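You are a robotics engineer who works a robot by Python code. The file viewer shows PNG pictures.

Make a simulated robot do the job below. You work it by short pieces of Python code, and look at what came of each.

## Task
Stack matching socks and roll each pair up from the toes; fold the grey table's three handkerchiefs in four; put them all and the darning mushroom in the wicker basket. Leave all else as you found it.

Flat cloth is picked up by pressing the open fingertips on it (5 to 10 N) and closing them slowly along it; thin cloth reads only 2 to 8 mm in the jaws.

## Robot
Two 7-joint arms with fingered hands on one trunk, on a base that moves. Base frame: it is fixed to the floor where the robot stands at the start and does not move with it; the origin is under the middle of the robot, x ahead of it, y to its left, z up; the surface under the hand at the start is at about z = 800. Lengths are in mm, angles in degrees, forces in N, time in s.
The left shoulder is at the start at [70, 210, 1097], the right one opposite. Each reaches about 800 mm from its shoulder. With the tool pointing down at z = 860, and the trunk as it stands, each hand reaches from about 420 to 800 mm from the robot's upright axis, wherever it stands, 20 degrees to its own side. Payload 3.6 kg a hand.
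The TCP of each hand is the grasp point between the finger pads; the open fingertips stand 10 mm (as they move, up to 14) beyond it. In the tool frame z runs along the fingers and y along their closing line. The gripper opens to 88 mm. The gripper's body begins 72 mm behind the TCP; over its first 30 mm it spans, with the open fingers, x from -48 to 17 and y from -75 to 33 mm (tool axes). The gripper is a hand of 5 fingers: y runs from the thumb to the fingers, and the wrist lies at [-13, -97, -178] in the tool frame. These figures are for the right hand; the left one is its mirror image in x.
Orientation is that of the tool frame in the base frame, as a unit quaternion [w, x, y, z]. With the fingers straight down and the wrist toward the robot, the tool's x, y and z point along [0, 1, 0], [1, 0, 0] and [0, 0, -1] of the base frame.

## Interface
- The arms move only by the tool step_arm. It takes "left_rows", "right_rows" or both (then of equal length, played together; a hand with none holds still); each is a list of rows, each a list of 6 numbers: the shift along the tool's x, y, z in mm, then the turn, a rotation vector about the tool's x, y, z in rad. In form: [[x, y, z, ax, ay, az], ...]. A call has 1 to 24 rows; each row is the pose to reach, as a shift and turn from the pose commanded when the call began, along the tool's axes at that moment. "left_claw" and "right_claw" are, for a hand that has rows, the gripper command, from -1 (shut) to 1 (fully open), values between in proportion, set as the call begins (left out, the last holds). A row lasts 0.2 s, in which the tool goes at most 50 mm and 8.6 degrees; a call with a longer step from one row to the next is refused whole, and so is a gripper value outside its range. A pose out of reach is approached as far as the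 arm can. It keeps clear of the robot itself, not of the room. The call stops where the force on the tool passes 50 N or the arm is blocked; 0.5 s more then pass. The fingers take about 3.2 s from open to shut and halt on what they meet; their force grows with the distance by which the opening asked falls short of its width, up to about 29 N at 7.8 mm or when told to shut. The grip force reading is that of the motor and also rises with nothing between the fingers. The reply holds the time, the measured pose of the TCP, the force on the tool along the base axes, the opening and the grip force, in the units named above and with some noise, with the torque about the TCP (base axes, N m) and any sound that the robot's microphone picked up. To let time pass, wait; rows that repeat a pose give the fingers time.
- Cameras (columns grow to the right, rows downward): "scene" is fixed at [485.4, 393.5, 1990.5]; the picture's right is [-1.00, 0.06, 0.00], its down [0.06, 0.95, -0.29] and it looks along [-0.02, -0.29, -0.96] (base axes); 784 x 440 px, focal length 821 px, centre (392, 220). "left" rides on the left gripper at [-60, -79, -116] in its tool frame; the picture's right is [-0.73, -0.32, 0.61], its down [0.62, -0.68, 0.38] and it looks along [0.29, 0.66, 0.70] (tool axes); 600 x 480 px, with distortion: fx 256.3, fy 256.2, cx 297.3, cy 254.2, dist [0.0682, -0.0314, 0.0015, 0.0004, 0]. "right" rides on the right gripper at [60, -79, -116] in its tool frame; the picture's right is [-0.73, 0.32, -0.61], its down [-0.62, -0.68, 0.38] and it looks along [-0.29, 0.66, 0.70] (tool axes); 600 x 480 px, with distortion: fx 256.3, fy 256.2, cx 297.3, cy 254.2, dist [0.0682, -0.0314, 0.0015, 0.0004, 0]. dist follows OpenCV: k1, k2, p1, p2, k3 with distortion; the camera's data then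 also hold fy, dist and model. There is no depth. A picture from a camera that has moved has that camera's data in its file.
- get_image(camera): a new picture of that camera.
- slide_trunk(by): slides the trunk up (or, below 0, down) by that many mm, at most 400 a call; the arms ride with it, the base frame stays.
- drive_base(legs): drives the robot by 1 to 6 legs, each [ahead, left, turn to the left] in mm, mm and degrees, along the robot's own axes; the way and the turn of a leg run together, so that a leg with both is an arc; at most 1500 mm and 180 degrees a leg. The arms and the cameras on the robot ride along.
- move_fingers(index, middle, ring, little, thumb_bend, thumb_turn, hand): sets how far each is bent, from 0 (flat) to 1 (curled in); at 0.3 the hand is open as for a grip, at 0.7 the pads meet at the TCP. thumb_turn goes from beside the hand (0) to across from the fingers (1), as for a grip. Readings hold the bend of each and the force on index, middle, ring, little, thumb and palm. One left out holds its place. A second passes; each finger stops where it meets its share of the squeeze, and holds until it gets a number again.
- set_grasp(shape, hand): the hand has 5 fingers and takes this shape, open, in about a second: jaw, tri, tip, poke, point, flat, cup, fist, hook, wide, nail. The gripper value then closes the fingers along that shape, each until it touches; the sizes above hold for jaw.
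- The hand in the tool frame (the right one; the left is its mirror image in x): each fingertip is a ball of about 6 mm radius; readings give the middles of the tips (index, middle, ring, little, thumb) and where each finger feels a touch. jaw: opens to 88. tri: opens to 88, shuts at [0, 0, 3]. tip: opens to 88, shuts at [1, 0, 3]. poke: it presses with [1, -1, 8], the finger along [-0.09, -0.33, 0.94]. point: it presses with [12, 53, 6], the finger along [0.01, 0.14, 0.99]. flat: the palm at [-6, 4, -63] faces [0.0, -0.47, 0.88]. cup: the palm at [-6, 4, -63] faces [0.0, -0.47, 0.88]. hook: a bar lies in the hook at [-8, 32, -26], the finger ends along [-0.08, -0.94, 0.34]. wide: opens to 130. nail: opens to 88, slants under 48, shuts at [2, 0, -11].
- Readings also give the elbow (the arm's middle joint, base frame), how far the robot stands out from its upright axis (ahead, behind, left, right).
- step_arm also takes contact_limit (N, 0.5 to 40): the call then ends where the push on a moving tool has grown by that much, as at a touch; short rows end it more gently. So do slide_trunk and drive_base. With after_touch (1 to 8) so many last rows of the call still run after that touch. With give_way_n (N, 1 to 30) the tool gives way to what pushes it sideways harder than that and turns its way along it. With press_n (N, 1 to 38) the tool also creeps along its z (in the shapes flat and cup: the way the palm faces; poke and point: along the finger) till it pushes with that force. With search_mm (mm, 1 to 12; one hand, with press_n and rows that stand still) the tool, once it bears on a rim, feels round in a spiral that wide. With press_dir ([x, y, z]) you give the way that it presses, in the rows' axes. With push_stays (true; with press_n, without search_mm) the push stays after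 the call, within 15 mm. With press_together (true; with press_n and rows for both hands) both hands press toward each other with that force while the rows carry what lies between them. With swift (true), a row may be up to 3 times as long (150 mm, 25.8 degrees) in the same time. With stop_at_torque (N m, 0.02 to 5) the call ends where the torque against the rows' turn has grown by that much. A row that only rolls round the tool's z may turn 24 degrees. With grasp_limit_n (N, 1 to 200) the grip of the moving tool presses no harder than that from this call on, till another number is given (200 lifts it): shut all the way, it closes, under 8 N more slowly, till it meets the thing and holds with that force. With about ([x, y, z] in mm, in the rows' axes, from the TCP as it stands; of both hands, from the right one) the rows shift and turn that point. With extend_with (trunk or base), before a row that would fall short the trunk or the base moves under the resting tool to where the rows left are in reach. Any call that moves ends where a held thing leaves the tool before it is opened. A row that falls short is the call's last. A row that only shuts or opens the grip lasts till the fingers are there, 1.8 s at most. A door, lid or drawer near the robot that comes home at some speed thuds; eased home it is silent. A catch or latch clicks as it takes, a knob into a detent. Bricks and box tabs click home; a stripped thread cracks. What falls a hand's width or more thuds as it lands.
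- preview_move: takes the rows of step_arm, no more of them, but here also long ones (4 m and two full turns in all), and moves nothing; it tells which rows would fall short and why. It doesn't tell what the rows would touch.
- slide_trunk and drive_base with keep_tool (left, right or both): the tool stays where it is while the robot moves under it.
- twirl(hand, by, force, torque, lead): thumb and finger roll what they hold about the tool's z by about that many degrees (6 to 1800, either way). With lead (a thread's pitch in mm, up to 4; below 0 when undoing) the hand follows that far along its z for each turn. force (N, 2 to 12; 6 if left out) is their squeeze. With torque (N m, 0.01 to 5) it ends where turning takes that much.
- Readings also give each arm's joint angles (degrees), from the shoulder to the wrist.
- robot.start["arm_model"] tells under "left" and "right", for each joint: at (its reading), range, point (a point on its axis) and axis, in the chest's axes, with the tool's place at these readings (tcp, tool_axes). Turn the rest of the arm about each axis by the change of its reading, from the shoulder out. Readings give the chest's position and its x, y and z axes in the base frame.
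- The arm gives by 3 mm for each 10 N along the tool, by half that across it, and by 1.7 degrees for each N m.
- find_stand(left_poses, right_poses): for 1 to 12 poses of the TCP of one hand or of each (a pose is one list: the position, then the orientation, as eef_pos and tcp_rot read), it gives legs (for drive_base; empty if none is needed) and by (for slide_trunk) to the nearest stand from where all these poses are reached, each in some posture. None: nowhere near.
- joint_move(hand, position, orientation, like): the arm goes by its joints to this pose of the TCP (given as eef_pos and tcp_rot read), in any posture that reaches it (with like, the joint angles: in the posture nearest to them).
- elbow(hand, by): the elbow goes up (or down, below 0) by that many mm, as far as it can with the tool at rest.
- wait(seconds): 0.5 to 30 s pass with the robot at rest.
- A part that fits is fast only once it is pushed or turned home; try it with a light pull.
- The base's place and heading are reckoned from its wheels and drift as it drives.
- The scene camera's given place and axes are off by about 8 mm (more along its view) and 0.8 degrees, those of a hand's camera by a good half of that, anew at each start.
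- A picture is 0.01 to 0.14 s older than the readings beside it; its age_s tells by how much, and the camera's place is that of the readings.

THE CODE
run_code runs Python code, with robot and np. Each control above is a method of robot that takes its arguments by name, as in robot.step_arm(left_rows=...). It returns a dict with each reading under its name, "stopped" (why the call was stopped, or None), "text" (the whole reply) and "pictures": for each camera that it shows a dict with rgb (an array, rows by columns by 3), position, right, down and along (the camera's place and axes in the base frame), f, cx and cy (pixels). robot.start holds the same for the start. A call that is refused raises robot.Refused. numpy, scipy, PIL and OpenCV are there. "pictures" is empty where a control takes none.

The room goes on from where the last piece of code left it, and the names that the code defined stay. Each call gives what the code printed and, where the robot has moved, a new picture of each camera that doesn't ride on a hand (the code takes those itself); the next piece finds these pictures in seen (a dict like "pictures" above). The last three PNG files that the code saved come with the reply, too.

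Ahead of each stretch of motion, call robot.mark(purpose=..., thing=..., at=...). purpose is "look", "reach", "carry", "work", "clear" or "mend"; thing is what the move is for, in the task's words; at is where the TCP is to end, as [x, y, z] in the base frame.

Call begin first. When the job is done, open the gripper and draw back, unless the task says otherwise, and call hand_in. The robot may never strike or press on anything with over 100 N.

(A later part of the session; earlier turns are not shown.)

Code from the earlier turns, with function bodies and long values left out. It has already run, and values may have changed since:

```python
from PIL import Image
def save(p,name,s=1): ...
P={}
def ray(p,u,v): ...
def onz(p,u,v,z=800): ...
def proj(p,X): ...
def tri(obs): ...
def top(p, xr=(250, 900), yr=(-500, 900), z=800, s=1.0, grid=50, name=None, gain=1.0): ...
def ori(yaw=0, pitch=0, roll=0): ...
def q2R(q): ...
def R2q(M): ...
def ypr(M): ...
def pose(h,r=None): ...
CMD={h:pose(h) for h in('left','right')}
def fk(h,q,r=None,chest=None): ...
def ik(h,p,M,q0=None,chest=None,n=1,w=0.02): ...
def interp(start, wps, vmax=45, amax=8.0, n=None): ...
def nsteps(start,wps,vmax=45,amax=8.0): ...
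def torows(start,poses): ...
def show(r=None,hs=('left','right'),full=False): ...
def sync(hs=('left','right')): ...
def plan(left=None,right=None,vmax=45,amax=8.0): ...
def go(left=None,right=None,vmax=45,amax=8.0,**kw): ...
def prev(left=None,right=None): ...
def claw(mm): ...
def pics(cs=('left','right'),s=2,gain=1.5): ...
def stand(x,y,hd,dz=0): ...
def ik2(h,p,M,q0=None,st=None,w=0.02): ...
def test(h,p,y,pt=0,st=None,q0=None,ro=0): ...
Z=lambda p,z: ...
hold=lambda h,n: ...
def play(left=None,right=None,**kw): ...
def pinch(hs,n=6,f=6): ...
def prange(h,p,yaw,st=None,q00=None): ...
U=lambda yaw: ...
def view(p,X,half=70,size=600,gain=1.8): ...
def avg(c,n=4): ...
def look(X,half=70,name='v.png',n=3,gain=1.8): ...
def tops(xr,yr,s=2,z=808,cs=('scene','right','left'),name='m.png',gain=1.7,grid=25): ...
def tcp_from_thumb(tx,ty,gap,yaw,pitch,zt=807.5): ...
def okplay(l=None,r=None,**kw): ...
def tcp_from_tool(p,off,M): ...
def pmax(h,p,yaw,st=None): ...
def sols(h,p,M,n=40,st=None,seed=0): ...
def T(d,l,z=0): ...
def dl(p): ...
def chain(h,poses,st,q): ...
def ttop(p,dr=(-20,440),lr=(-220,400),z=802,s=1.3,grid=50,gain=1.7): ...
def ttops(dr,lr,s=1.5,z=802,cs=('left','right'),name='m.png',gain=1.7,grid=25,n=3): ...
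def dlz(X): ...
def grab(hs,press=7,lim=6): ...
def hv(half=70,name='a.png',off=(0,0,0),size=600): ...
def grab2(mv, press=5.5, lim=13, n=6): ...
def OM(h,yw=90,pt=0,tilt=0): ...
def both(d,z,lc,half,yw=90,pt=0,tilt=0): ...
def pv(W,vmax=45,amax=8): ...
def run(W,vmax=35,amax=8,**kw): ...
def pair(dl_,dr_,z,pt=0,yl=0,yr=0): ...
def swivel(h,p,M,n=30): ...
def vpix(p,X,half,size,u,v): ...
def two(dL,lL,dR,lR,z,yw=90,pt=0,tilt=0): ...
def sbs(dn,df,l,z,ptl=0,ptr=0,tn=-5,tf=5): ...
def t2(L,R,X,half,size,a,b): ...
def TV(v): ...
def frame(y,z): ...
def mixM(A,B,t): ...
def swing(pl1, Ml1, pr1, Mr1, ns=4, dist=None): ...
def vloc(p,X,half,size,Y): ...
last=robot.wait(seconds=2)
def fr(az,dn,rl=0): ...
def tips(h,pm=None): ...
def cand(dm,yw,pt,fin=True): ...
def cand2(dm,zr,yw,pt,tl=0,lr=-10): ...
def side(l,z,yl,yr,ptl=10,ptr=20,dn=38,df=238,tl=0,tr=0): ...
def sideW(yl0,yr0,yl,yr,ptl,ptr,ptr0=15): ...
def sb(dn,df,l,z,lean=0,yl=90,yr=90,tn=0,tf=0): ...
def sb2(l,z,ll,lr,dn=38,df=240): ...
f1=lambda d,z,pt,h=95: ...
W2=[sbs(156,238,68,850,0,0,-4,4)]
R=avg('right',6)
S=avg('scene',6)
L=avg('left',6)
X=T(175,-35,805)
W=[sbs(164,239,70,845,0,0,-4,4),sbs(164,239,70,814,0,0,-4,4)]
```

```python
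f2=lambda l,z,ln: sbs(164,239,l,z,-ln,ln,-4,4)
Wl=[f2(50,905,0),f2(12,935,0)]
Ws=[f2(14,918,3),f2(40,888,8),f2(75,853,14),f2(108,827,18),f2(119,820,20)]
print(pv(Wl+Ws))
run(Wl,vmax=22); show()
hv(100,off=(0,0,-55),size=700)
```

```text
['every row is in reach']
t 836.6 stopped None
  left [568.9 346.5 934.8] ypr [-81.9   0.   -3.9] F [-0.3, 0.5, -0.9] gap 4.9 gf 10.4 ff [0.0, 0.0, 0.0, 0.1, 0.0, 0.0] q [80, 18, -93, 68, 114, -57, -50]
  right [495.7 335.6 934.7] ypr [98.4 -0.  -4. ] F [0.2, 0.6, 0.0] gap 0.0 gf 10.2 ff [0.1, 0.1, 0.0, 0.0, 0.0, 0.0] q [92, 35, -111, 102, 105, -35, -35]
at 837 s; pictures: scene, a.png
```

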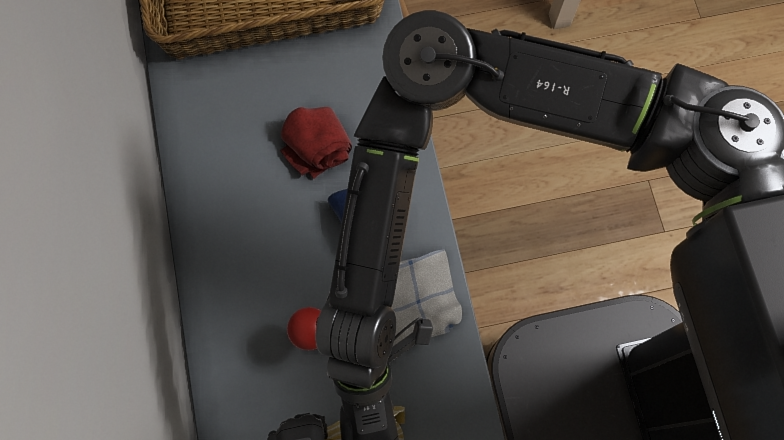

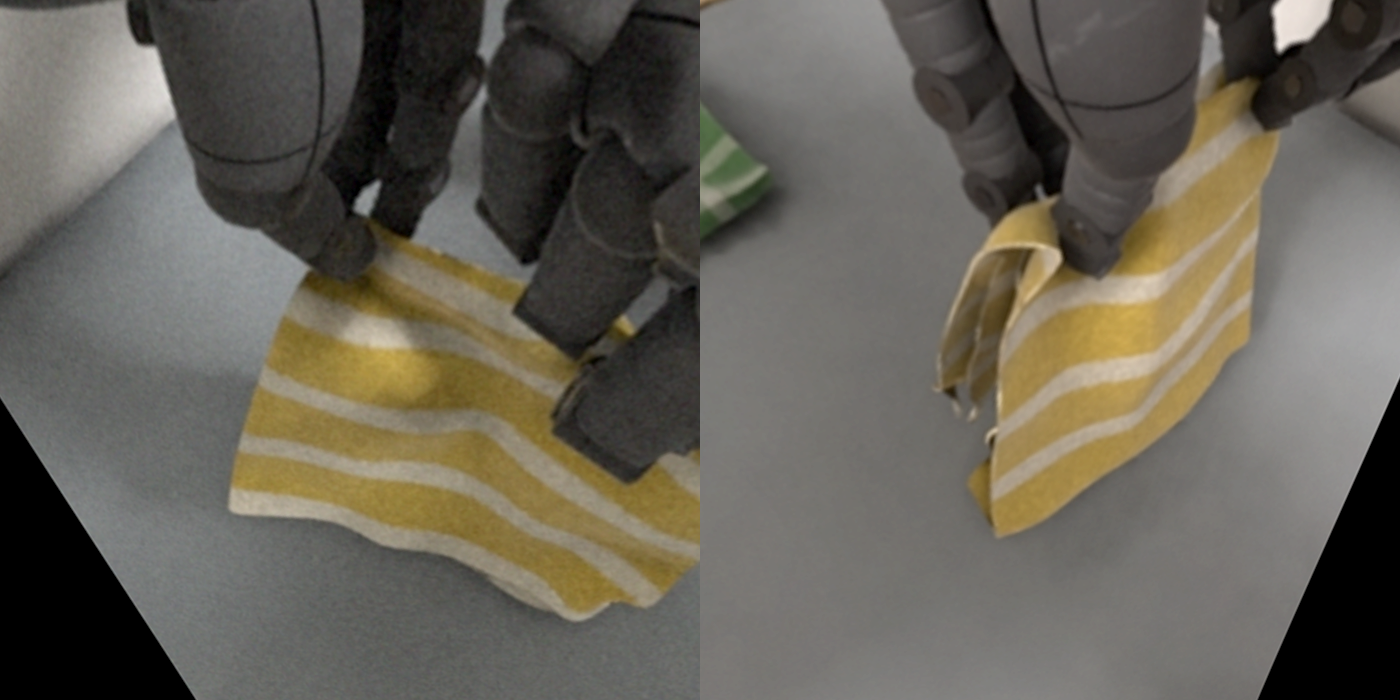

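```python
Ws=[f2(16,917,2),f2(44,903,7),f2(80,866,13),f2(114,830,18),f2(126,820,20)]
run(Ws,vmax=22); show()
robot.mark(purpose='clear',thing='yellow handkerchief',at=T(239,130,868).tolist())
rows=[f2(126,820,20),f2(126,820,20),f2(127,822,20),f2(129,828,19),f2(130,843,16),f2(128,868,10)]
okplay([w[0] for w in rows],[w[1] for w in rows],lc=claw(40),rc=claw(40)); show()
ttops((0,320),(-50,350),s=1.9,z=806,gain=1.6)
hv(100,off=tuple(TV((0,-45,-55))),size=700)
```

```text
t 839.9 stopped None
  left [552.6 460.8 819.7] ypr [-80.2 -19.8  -4. ] F [-0.8, 1.5, -0.5] gap 4.9 gf 10.3 ff [0.1, 0.0, 0.1, 0.1, 0.1, 0.0] q [56, 28, -76, 52, 130, -61, -91]
  right [478.2 449.9 819.8] ypr [96.8 19.9 -4.6] F [0.6, 0.7, 1.6] gap 0.0 gf 9.5 ff [0.0, 0.1, 0.0, 0.1, 0.0, 0.0] q [83, -1, -118, 72, 92, -44, -16]
t 842.3 stopped None
  left [553.  460.5 868.2] ypr [-80.8 -10.4  -4.4] F [-0.2, 1.3, -0.9] gap 39.1 gf 0.1 ff [0.0, 0.1, 0.1, 0.0, 0.1, 0.0] q [66, 32, -84, 65, 123, -58, -75]
  right [479.5 450.1 867.8] ypr [98.  10.  -4.1] F [0.2, 0.5, 0.3] gap 39.5 gf 0.0 ff [0.0, 0.0, 0.0, 0.0, 0.0, 0.0] q [86, 8, -114, 82, 94, -38, -19]
at 842 s; pictures: scene, m.png, a.png
```

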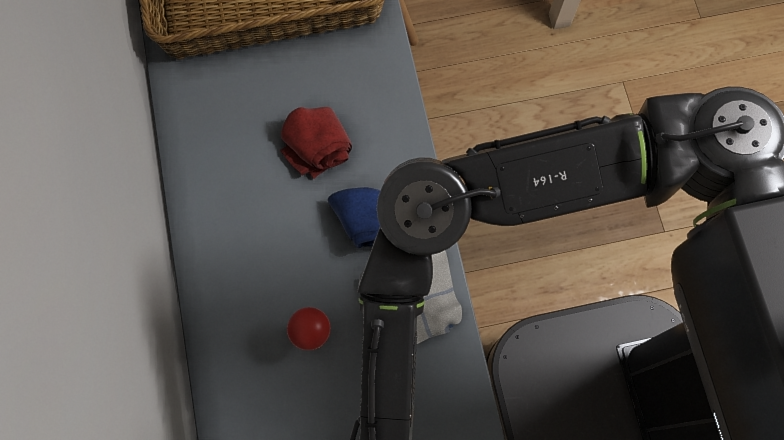

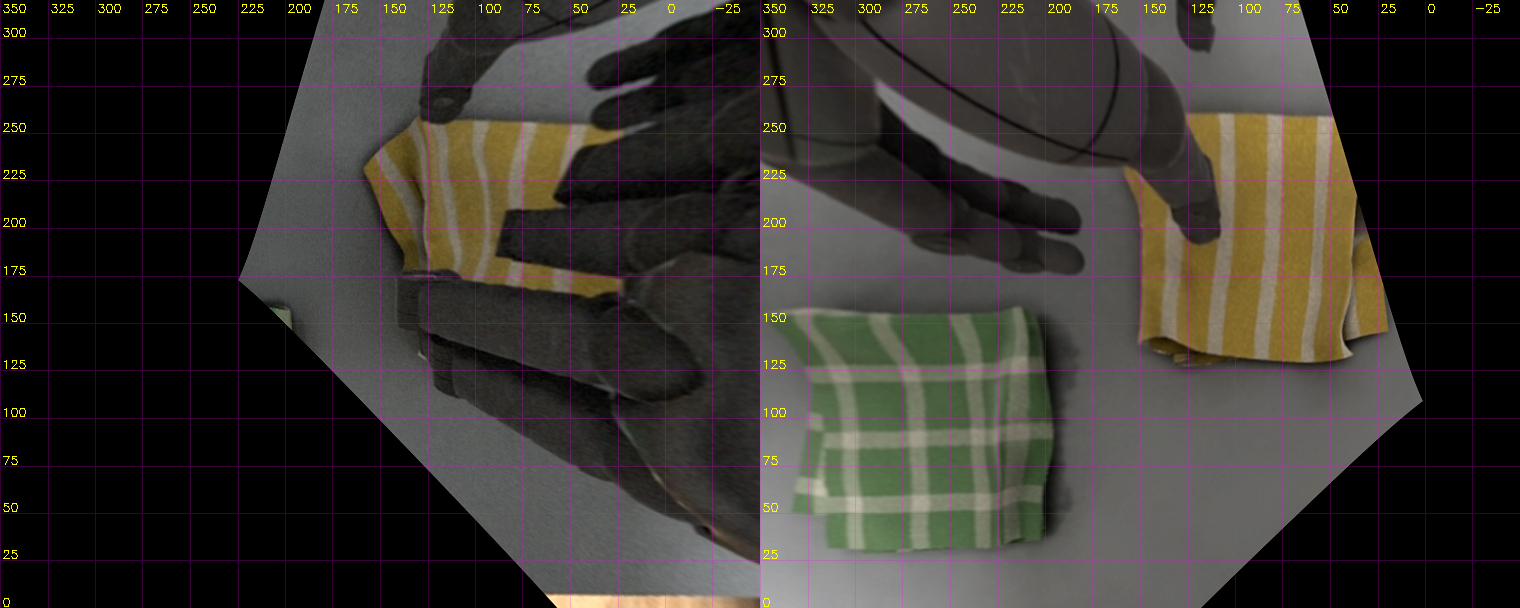

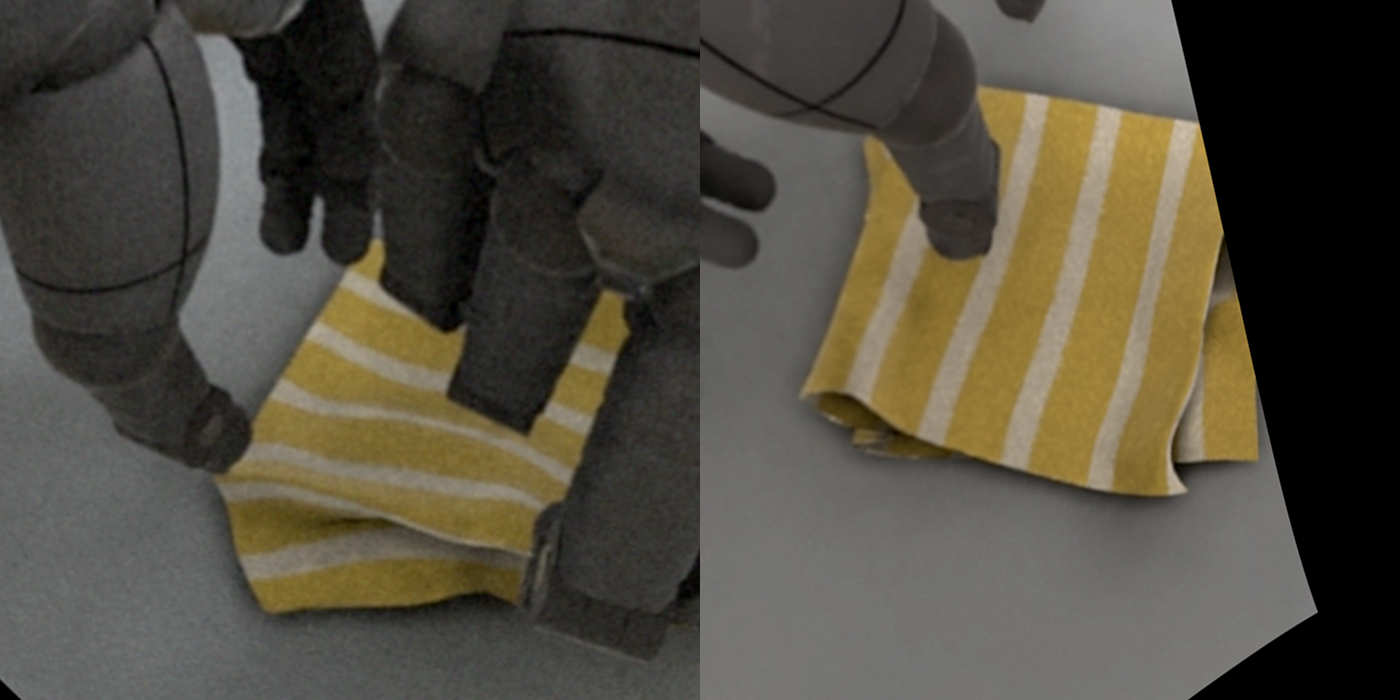

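```python
robot.mark(purpose='mend',thing='yellow handkerchief',at=T(237,137,823).tolist())
f3=lambda l,z,ln: sbs(163,237,l,z,-ln,ln,-4,4)
run([f3(135,845,7),f3(136,823,5)],vmax=12,lc=claw(28),rc=claw(28)); show()
hv(55,off=tuple(TV((0,0,-5))),size=700)
```

```text
t 844.3 stopped None
  left [549.6 469.6 823.4] ypr [-81.5  -4.8  -3.8] F [-0.9, 0.3, -0.4] gap 28.5 gf 0.0 ff [0.0, 0.1, 0.0, 0.0, 0.0, 0.1] q [64, 30, -86, 61, 118, -57, -76]
  right [475.8 458.1 822.6] ypr [98.1  5.2 -3.8] F [0.3, 0.5, 0.7] gap 28.1 gf 0.1 ff [0.0, 0.1, 0.0, 0.0, 0.1, 0.0] q [78, 7, -113, 77, 93, -32, -24]
at 844 s; pictures: scene, a.png
```

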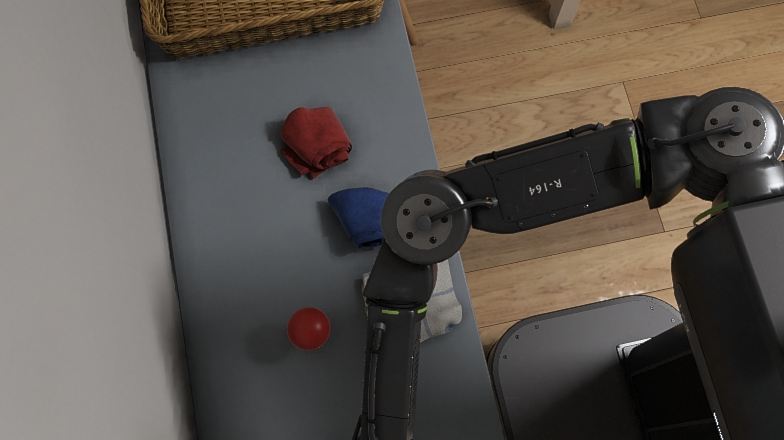

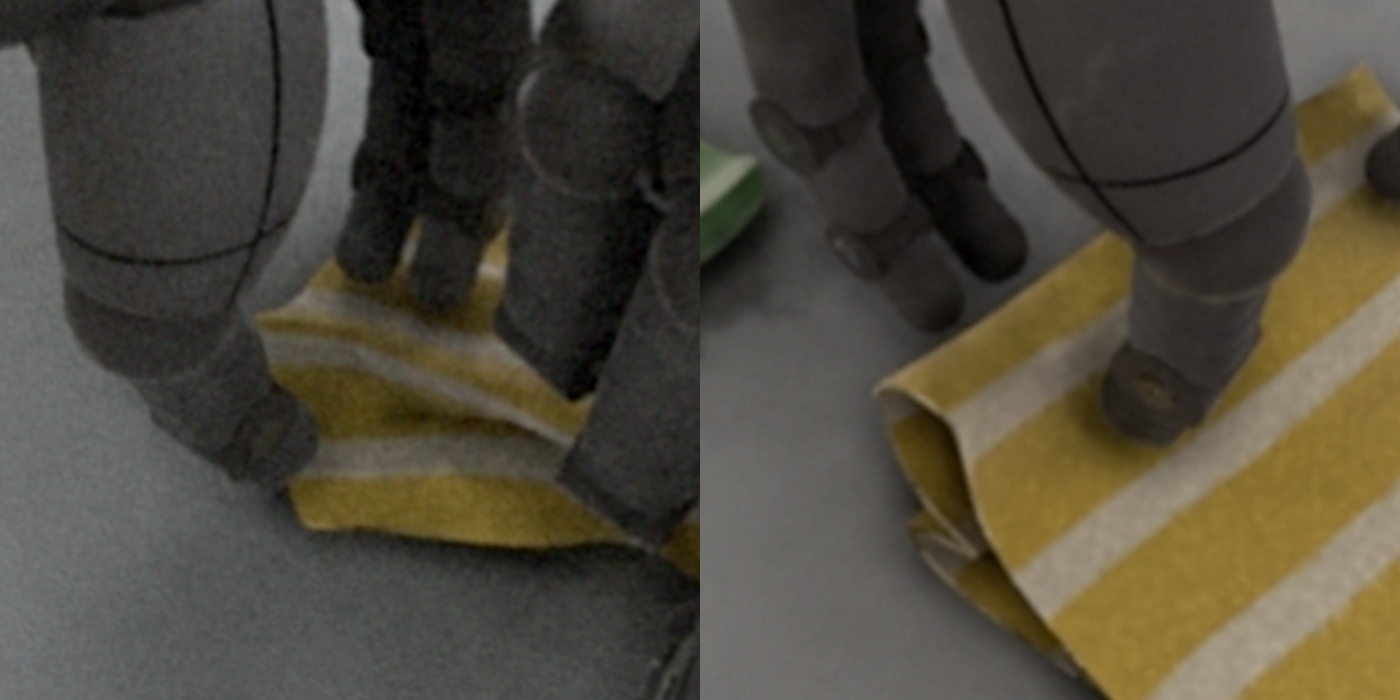

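```python
a=f3(136,822,5); b=f3(135,818,5)
okplay([a[0]]*7,[b[1]]*7,lc=-1,rc=-1,grasp_limit_n=10); show()
run([f3(136,840,4),f3(140,890,2),f3(150,938,0)],vmax=25); show()
hv(100,off=(0,0,-55),size=700)
```

```text
t 846.2 stopped None
  left [549.5 469.5 821.7] ypr [-80.9  -4.7  -4.4] F [0.1, 0.7, 0.3] gap 0.0 gf 9.7 ff [0.0, 0.0, 0.1, 0.0, 0.0, 0.1] q [64, 29, -86, 60, 118, -57, -76]
  right [476.8 457.2 818.7] ypr [98.1  4.8 -3.8] F [0.1, 0.6, 1.5] gap 0.0 gf 9.6 ff [0.1, 0.0, 0.1, 0.1, 0.1, 0.0] q [78, 8, -113, 77, 93, -32, -25]
t 848.3 stopped None
  left [547.2 484.  938.6] ypr [-81.5  -0.3  -3.5] F [-0.6, 0.4, -0.5] gap 0.0 gf 10.2 ff [0.0, 0.2, 0.0, 0.1, 0.0, 0.0] q [79, 37, -90, 76, 117, -62, -60]
  right [473.4 472.8 937.9] ypr [98.1  0.3 -4.3] F [0.6, 0.6, 0.0] gap 0.0 gf 9.9 ff [0.1, 0.1, 0.0, 0.0, 0.0, 0.0] q [90, 12, -107, 89, 97, -36, -18]
at 850 s; pictures: scene, a.png
```

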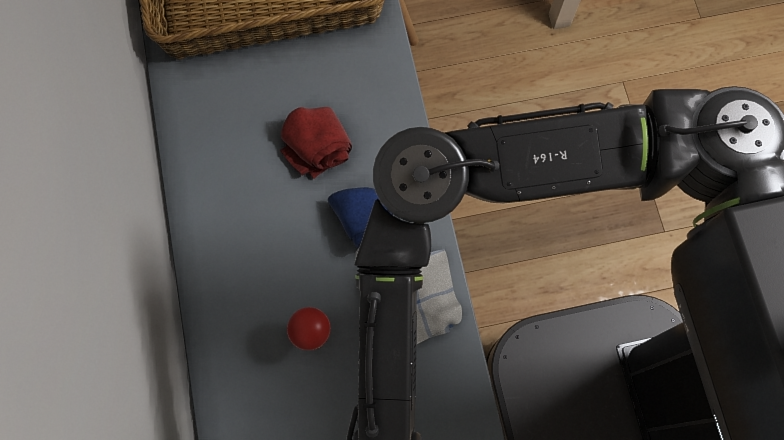

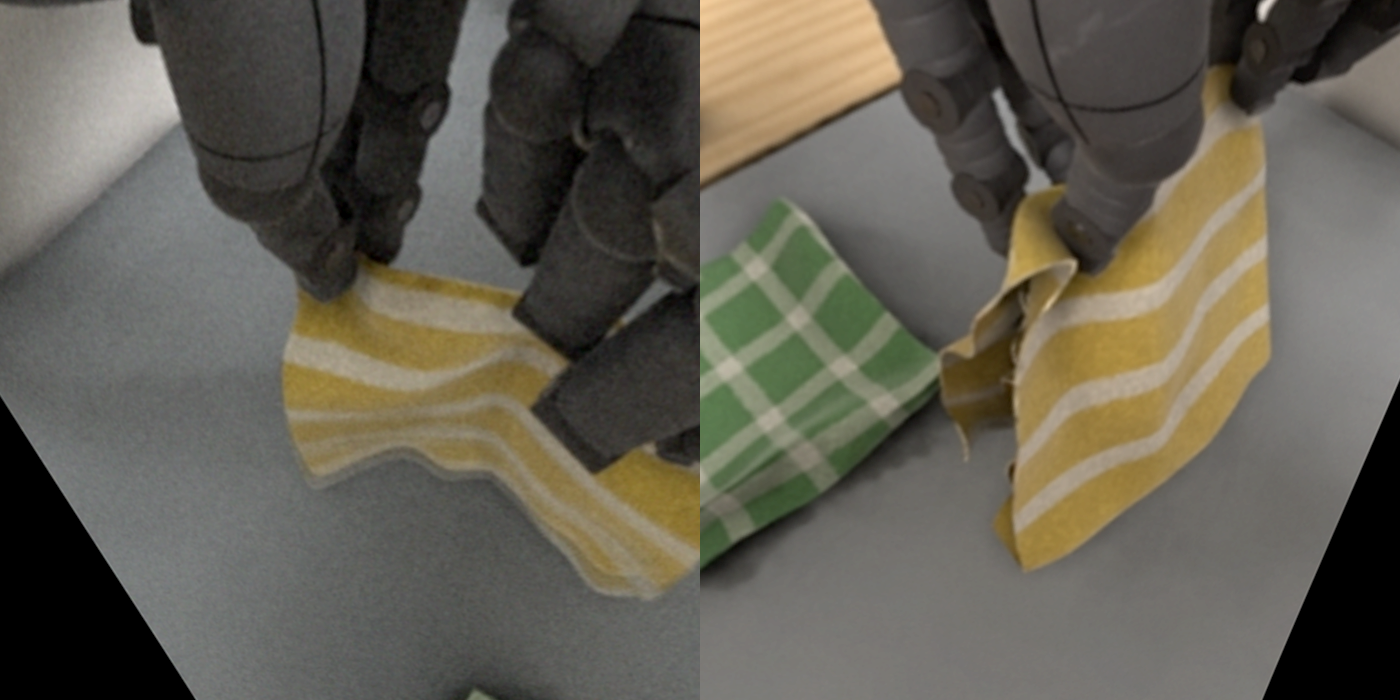

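```python
L=P['left'];R=P['right']
XL=CMD['left'][0]+np.array([0,0,-55]);XR=CMD['right'][0]+np.array([0,0,-55])
for z in (825,835,845):
    print(z,'Rhalf near',dlz(onz(R,*vpix(R,XR,100,700,325,570),z)),'mid',dlz(onz(R,*vpix(R,XR,100,700,490,455),z)),'far',dlz(onz(R,*vpix(R,XR,100,700,570,355),z)),'L2',dlz(onz(R,*vpix(R,XR,100,700,295,525),z)),'Lhalf near',dlz(onz(R,*vpix(R,XR,100,700,267,458),z)))
    print('   Lhalf far',dlz(onz(L,*vpix(L,XL,100,700,315,487),z)),'mid',dlz(onz(L,*vpix(L,XL,100,700,410,450),z)),dlz(onz(L,*vpix(L,XL,100,700,500,478),z)),'near',dlz(onz(L,*vpix(L,XL,100,700,650,598),z)))
```

```text
825 Rhalf near [124.9 120.5 825. ] mid [194.1 112.3 825. ] far [247.8 120.  825. ] L2 [127.  138.2 825. ] Lhalf near [134.7 163.3 825. ]
   Lhalf far [234.6 176.  825. ] mid [214.2 146.4 825. ] [182.8 138.1 825. ] near [124.3 147.2 825. ]
835 Rhalf near [123.5 118.3 835. ] mid [189.7 110.5 835. ] far [240.9 117.9 835. ] L2 [125.5 135.3 835. ] Lhalf near [132.8 159.3 835. ]
   Lhalf far [232.5 178.3 835. ] mid [212.9 150.  835. ] [182.9 142.  835. ] near [126.9 150.7 835. ]
845 Rhalf near [122.1 116.2 845. ] mid [185.2 108.8 845. ] far [234.  115.8 845. ] L2 [124.  132.4 845. ] Lhalf near [131.  155.3 845. ]
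   Lhalf far [230.3 180.7 845. ] mid [211.6 153.6 845. ] [182.9 146.  845. ] near [129.5 154.3 845. ]
at 850 s; pictures: none, as the robot has not moved
```

```python
Ws=[f3(60,945,0),f3(-35,932,4),f3(-35,914,12),f3(5,905,20),f3(48,899,24),f3(86,862,24),f3(118,831,24),f3(130,821,24)]
print(pv(Ws))
robot.mark(purpose='mend',thing='yellow handkerchief',at=T(237,130,821).tolist())
run(Ws[:5],vmax=28); show()
hv(100,off=(0,0,-45),size=700)
```

```text
['every row is in reach']
t 853.4 stopped None
  left [561.6 381.8 898.5] ypr [-80.1 -23.8  -4.6] F [-0.5, 1.6, -1.4] gap 0.0 gf 10.0 ff [0.1, 0.0, 0.1, 0.0, 0.0, 0.0] q [61, 27, -75, 66, 127, -55, -77]
  right [488.8 371.1 898.4] ypr [96.9 23.5 -4.4] F [0.6, 0.8, 0.9] gap 0.0 gf 10.6 ff [0.0, 0.0, 0.0, 0.1, 0.0, 0.0] q [92, 14, -115, 91, 91, -52, -14]
at 854 s; pictures: scene, a.png
```

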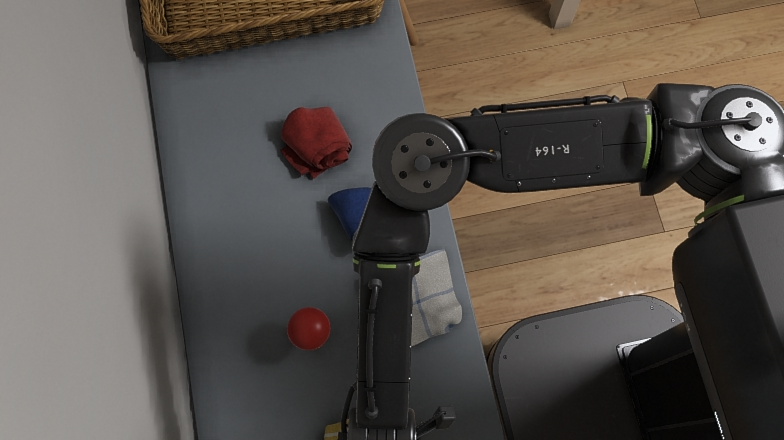

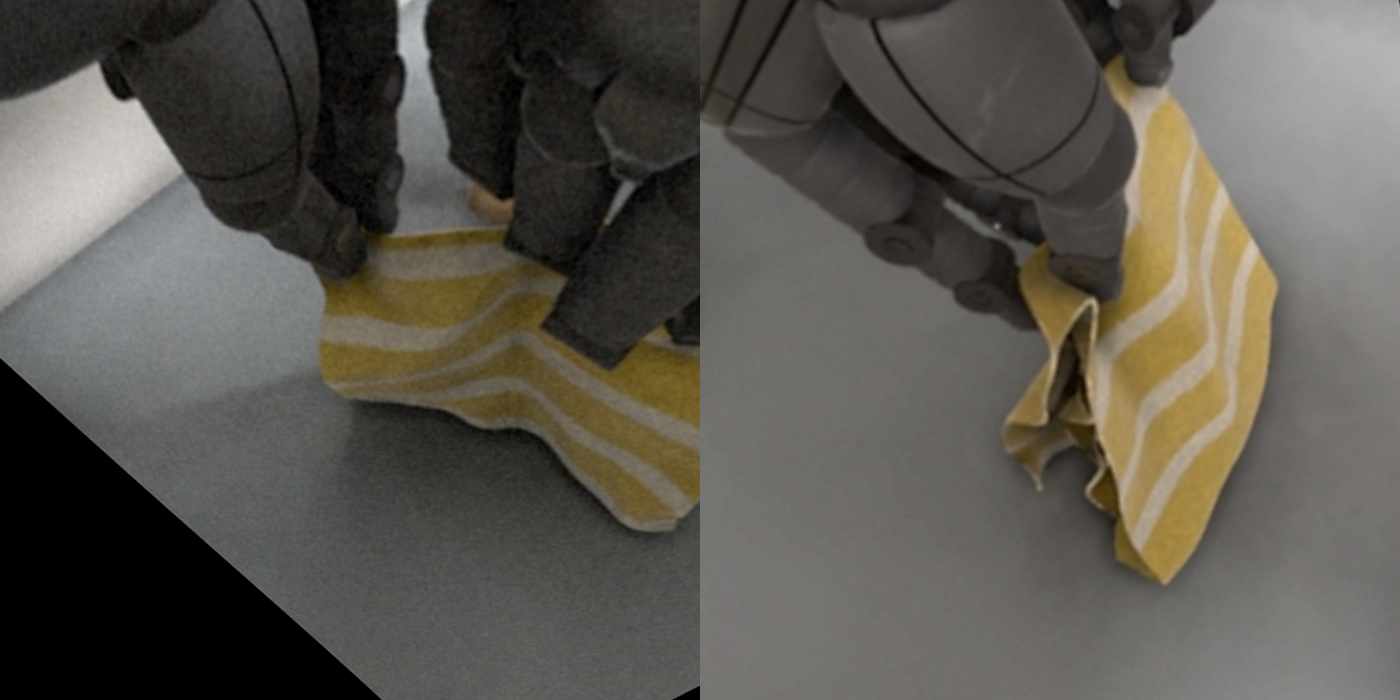

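```python
run([f3(82,880,24),f3(112,850,25),f3(135,829,26),f3(145,821,26)],vmax=22); show()
hv(80,off=tuple(TV((0,-20,-10))),size=700)
ttops((100,290),(-10,200),s=3.4,z=806,gain=1.6)
```

```text
t 855.5 stopped None
  left [547.6 478.5 820.5] ypr [-79.6 -25.9  -4.6] F [-0.6, 2.1, -0.8] gap 0.0 gf 9.8 ff [0.0, 0.0, 0.1, 0.0, 0.0, 0.0] q [53, 28, -70, 48, 134, -67, -98]
  right [475.5 467.7 821.1] ypr [96.5 26.1 -4.2] F [0.5, 0.8, 1.3] gap 0.0 gf 9.7 ff [0.0, 0.1, 0.1, 0.1, 0.1, 0.0] q [76, -6, -108, 63, 84, -58, -17]
at 855 s; pictures: scene, a.png, m.png
```

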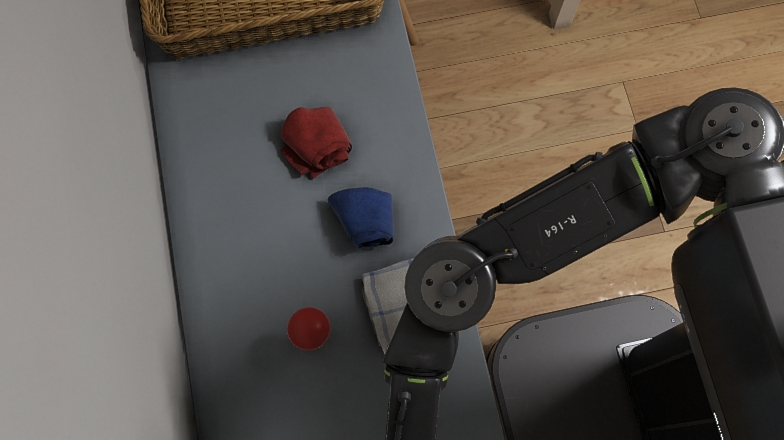

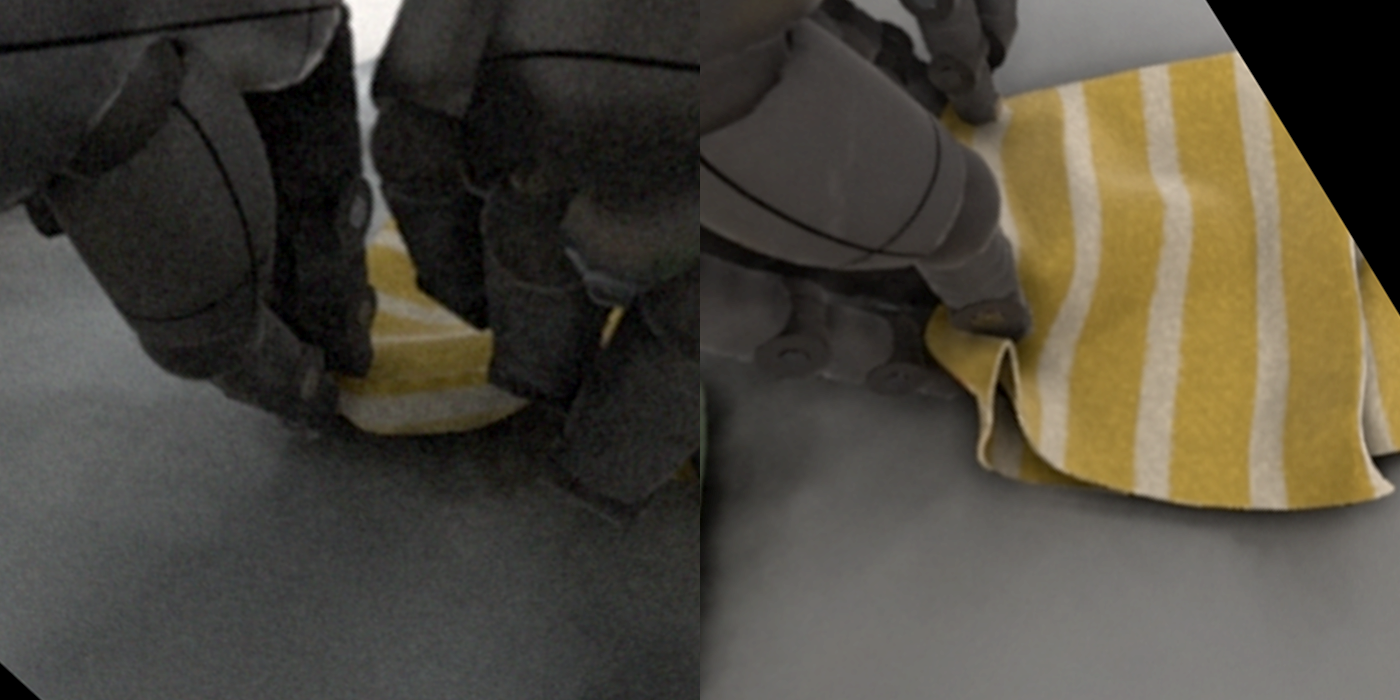

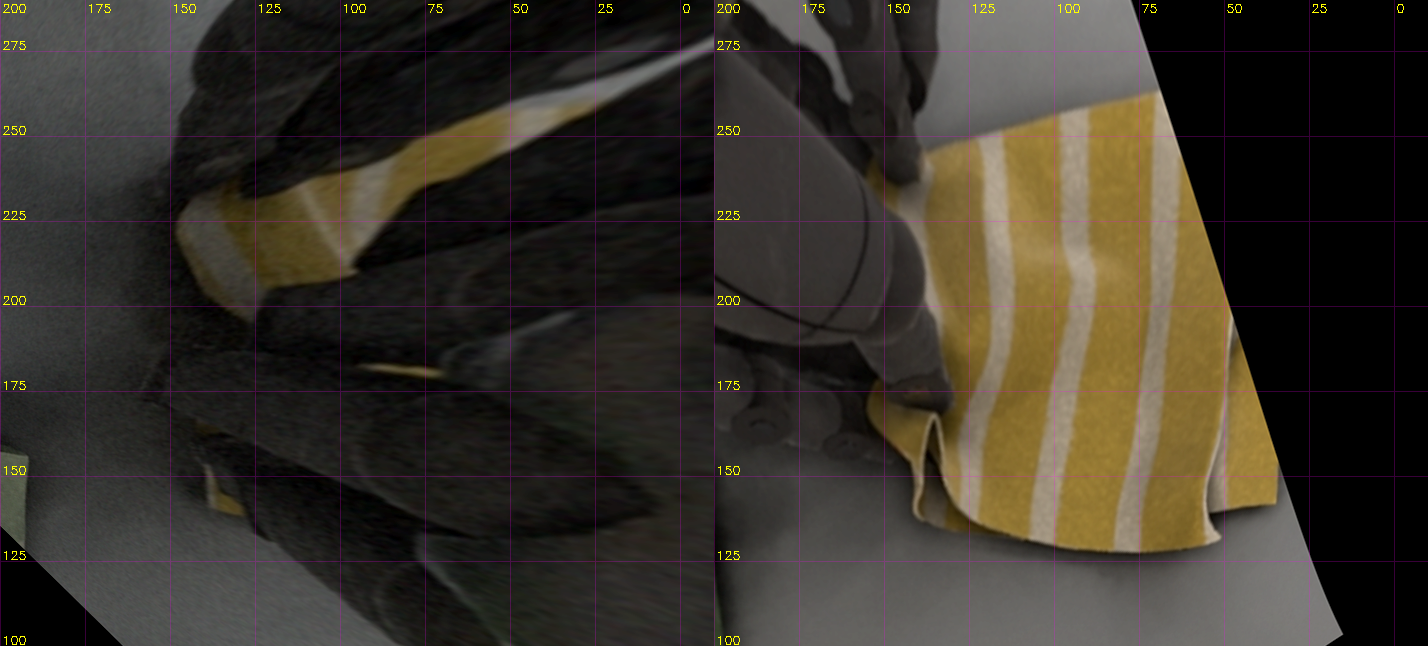

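```python
robot.mark(purpose='clear',thing='yellow handkerchief',at=T(237,155,872).tolist())
rows=[f3(145,821,26),f3(148,821,22),f3(153,821,17),f3(158,823,12),f3(160,830,9),f3(159,848,6),f3(156,872,3)]
okplay([w[0] for w in rows],[w[1] for w in rows],lc=claw(36),rc=claw(36)); show()
ttops((0,320),(-50,350),s=1.9,z=806,gain=1.6)
hv(100,off=tuple(TV((0,-45,-55))),size=700)
```

```text
t 858.2 stopped None
  left [546.8 487.9 872.1] ypr [-81.1  -2.8  -3.9] F [-0.9, 0.4, -1.0] gap 35.7 gf 0.0 ff [0.1, 0.0, 0.1, 0.0, 0.0, 0.0] q [67, 35, -83, 69, 114, -61, -68]
  right [474.2 477.9 871.4] ypr [98.2  3.2 -4.1] F [0.3, 0.4, 0.1] gap 36.1 gf 0.0 ff [0.1, 0.0, 0.1, 0.0, 0.0, 0.1] q [72, 10, -95, 81, 82, -46, -22]
at 858 s; pictures: scene, m.png, a.png
```

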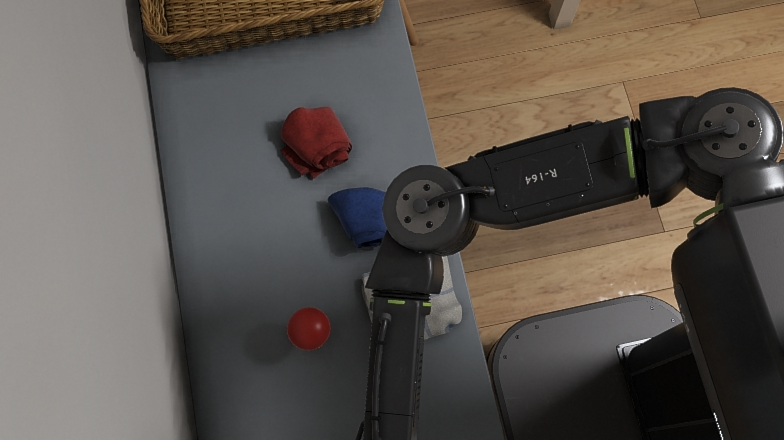

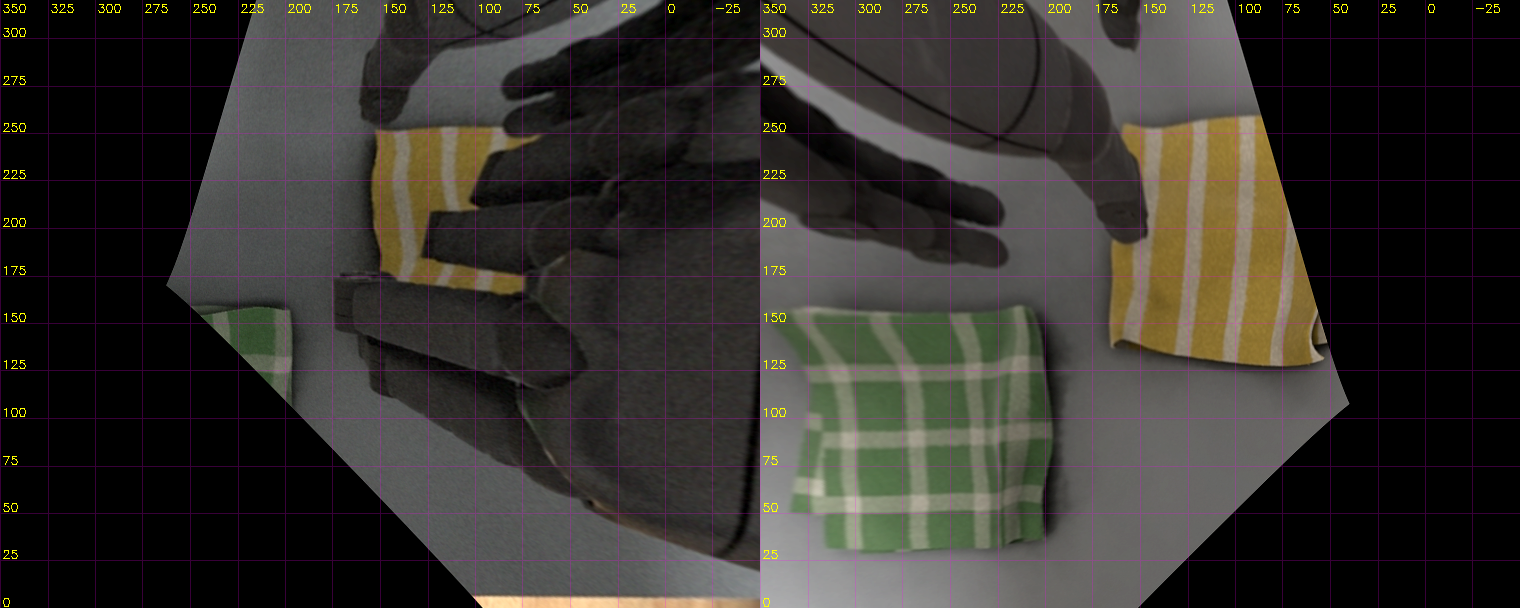

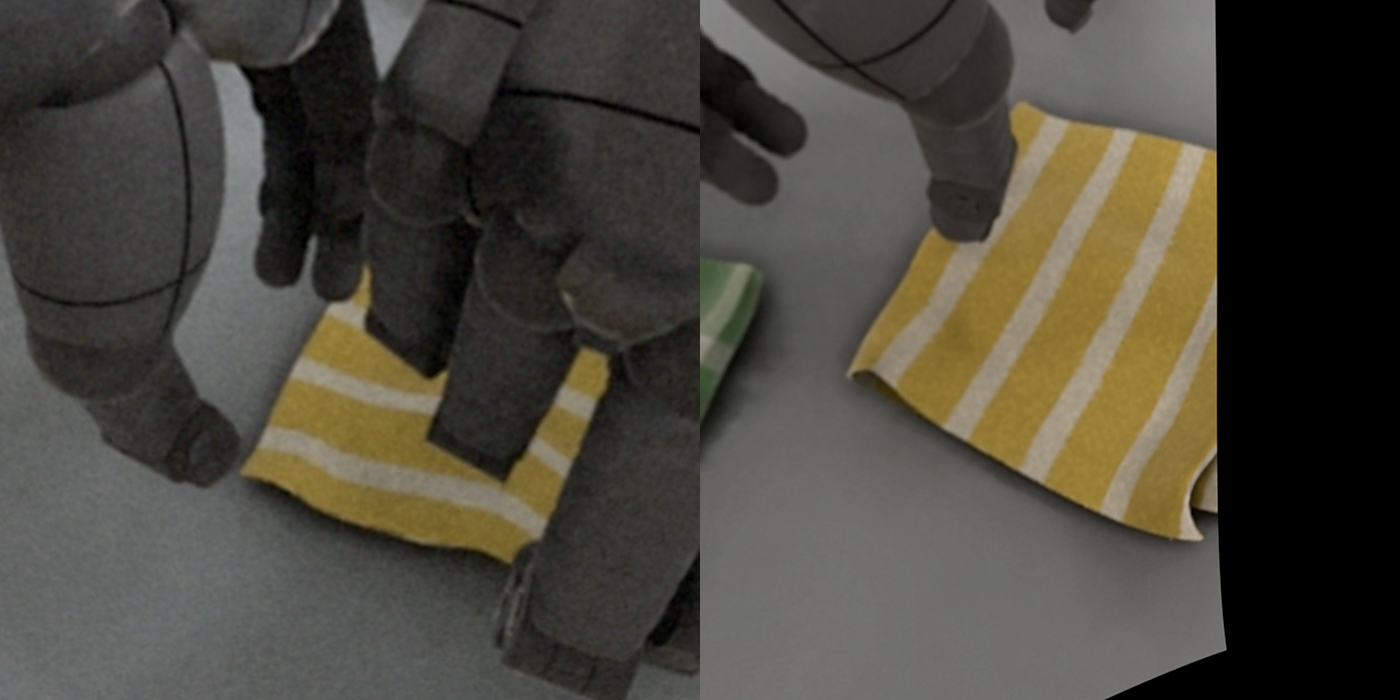

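```python
S=avg('scene',5)
Image.fromarray(np.clip(S['rgb'].astype(float)*1.5,0,255).astype(np.uint8)).resize((1568,880),Image.LANCZOS).save('s.png')
for n_,uv,z in [('white leg',(560,26),0),('wood',(413,42),0),('base FR',(520,320),250),('basket nl bottom',(381,20),801),('basket fl bottom',(165,57),801),('rim far',(143,30),903),('rim corner',(150,38),903)]:
    print(n_,dlz(onz(S,*uv,z)))
print([k for k in last if k not in('text','pictures')])
print(last['text'][-1500:])
```

```text
white leg [-524.7 -979.8    0. ]
wood [ -120.6 -1013.5     0. ]
base FR [-168.8 -179.5  250. ]
basket nl bottom [  36.1 -627.4  801. ]
basket fl bottom [ 391. -632.  801.]
rim far [ 398.  -623.2  903. ]
rim corner [ 389.4 -607.7  903. ]
['stopped', 'time_s', 'left_eef_pos', 'left_tcp_rot', 'left_force', 'left_wrist_torque', 'left_finger_gap', 'left_finger_force', 'left_shape', 'left_bend', 'left_finger forces', 'left_fingertips', 'left_joint angles', 'left_elbow', 'right_eef_pos', 'right_tcp_rot', 'right_force', 'right_wrist_torque', 'right_finger_gap', 'right_finger_force', 'right_shape', 'right_bend', 'right_finger forces', 'right_fingertips', 'right_joint angles', 'right_elbow', "left joints allow a turn about the tool's z of", "right joints allow a turn about the tool's z of", 'trunk travel left (down, up)', 'robot x, y, heading', 'stands out', 'chest position', 'chest axes']
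time_s: 858.2
left_eef_pos: [546.8, 487.9, 872.1]
left_tcp_rot: [0.027, 0.996, 0.077, -0.032]
left_force: [-0.9, 0.4, -1.0]
left_wrist_torque: [-0.09, -0.08, 0.06]
left_finger_gap: 35.7
left_finger_force: 0.0
left_shape: tri
left_bend: [0.54, 0.53, 0.95, 0.96, 0.54, 1.0]
left_finger forces: [0.1, 0.0, 0.1, 0.0, 0.0, 0.0]
left_fingertips: [[-7.4, 24.5, 2.8], [8.0, 24.8, 3.2], [21.1, -6.5, -45.7], [29.9, -7.2, -52.3], [0.1, -25.7, 2.7]]
left_joint angles: [67.2, 34.8, -82.9, 69.0, 113.6, -61.3, -68.0]
left_elbow: [285.0, 694.0, 1115.0]
right_eef_pos: [474.2, 477.9, 871.4]
right_tcp_rot: [0.038, -0.072, 0.996, -0.025]
right_force: [0.3, 0.4, 0.1]
right_wrist_torque: [-0.05, 0.04, 0.0]
right_finger_gap: 36.1
right_finger_force: 0.0
right_shape: tri
right_bend: [0.54, 0.53, 0.95, 0.96, 0.53, 1.0]
right_finger forces: [0.1, 0.0, 0.1, 0.0, 0.0, 0.1]
right_fingertips: [[7.2, 23.8, 2.8], [-6.4, 25.4, 4.4], [-21.0, -6.0, -47.1], [-31.0, -7.4, -52.0], [-0.1, -24.9, 2.4]]
right_joint angles: [72.2, 9.6, -95.4, 80.7, 81.6, -45.8, -21.5]
right_elbow: [416.0, 113.0, 1119.0]
left joints allow a turn about the tool's z of: [30.0, -40.0]
right joints allow a turn about the tool's z of: [120.0, -60.0]
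trunk travel left (down, up): [-751.0, 189.0]
robot x, y, heading: [22.4, 285.5, 8.5]
stands out: [620.0, 270.0, 430.0, 300.0]
chest position: [27.6, 291.1, 1216.1]
chest axes: [[0.9889, 0.1485, -0.0035], [-0.1485, 0.9889, -0.0009], [0.0033, 0.0014, 1.0]]
at 858 s; pictures: s.png
```

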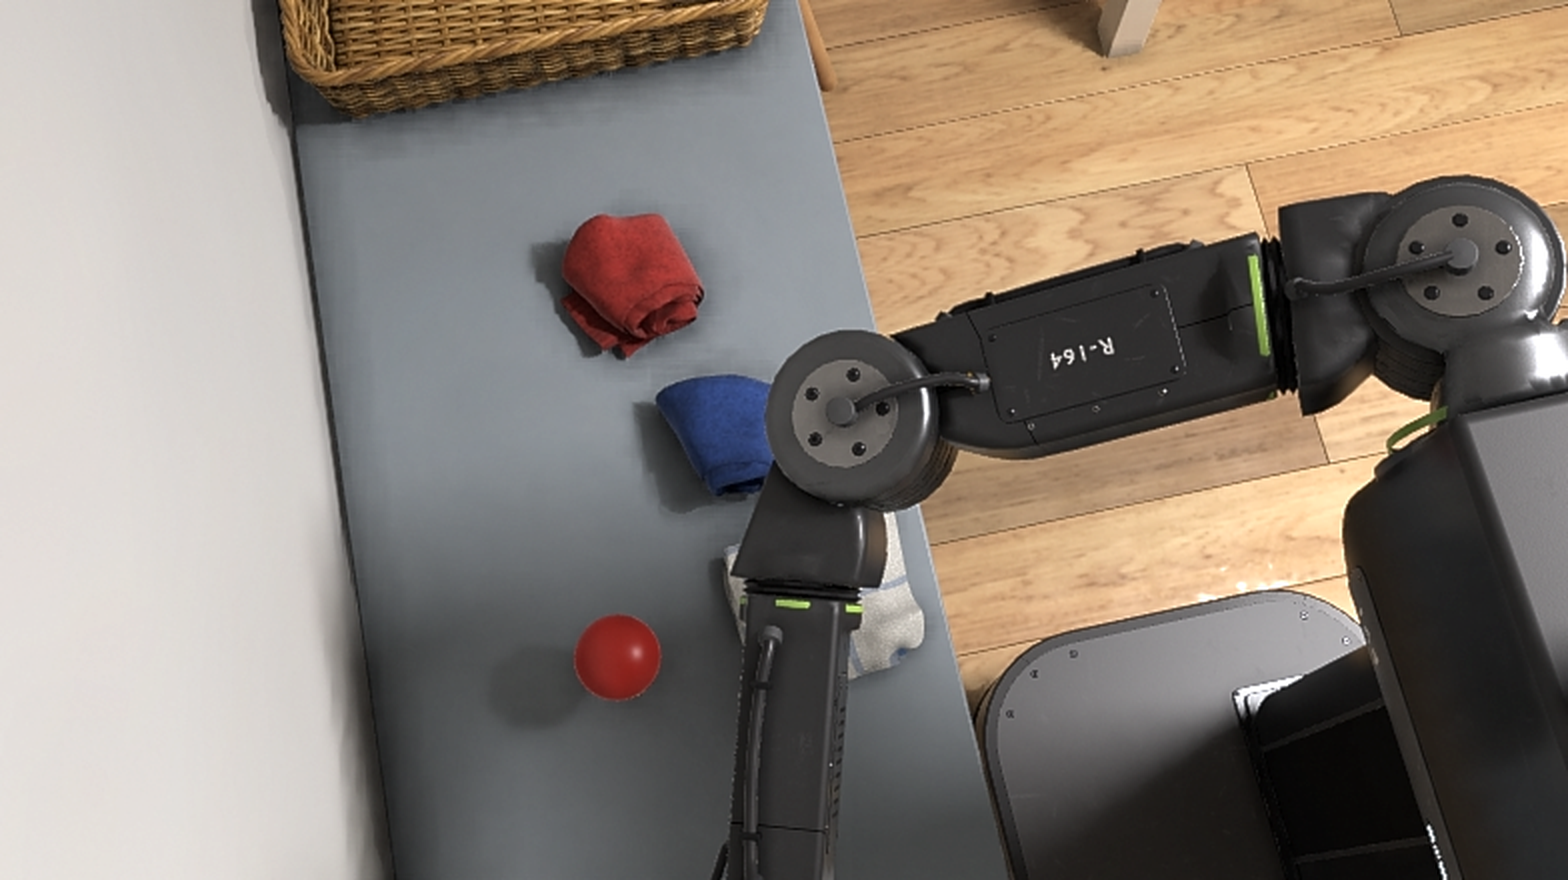

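```python
W=[((T(190,225,890),OM('left',45,3)),(T(205,105,890),OM('right',48,3))),pair((135,262),(231,103),870,5)]
print(pv(W))
robot.mark(purpose='reach',thing='handkerchiefs',at=T(231,103,812).tolist())
run(W,vmax=40,lc=claw(52),rc=claw(52)); show()
ttops((0,300),(0,370),s=2.05,z=808,gain=1.6)
pics(s=1.6)
```

```text
['every row is in reach']
t 861.3 stopped None
  left [430.  578.6 869.9] ypr [ 8.3  4.9 -0.3] F [0.2, 0.3, -0.7] gap 52.4 gf 0.0 ff [0.0, 0.0, 0.1, 0.0, 0.0, 0.0] q [63, 64, -91, 124, 33, -63, 74]
  right [547.8 435.3 869.6] ypr [8.2 5.3 0.3] F [0.4, 0.3, 0.5] gap 51.7 gf 0.0 ff [0.0, 0.0, 0.0, 0.1, 0.1, 0.0] q [72, 7, -95, 81, 41, -74, 84]
at 861 s; pictures: scene, m.png, left.png, right.png
```

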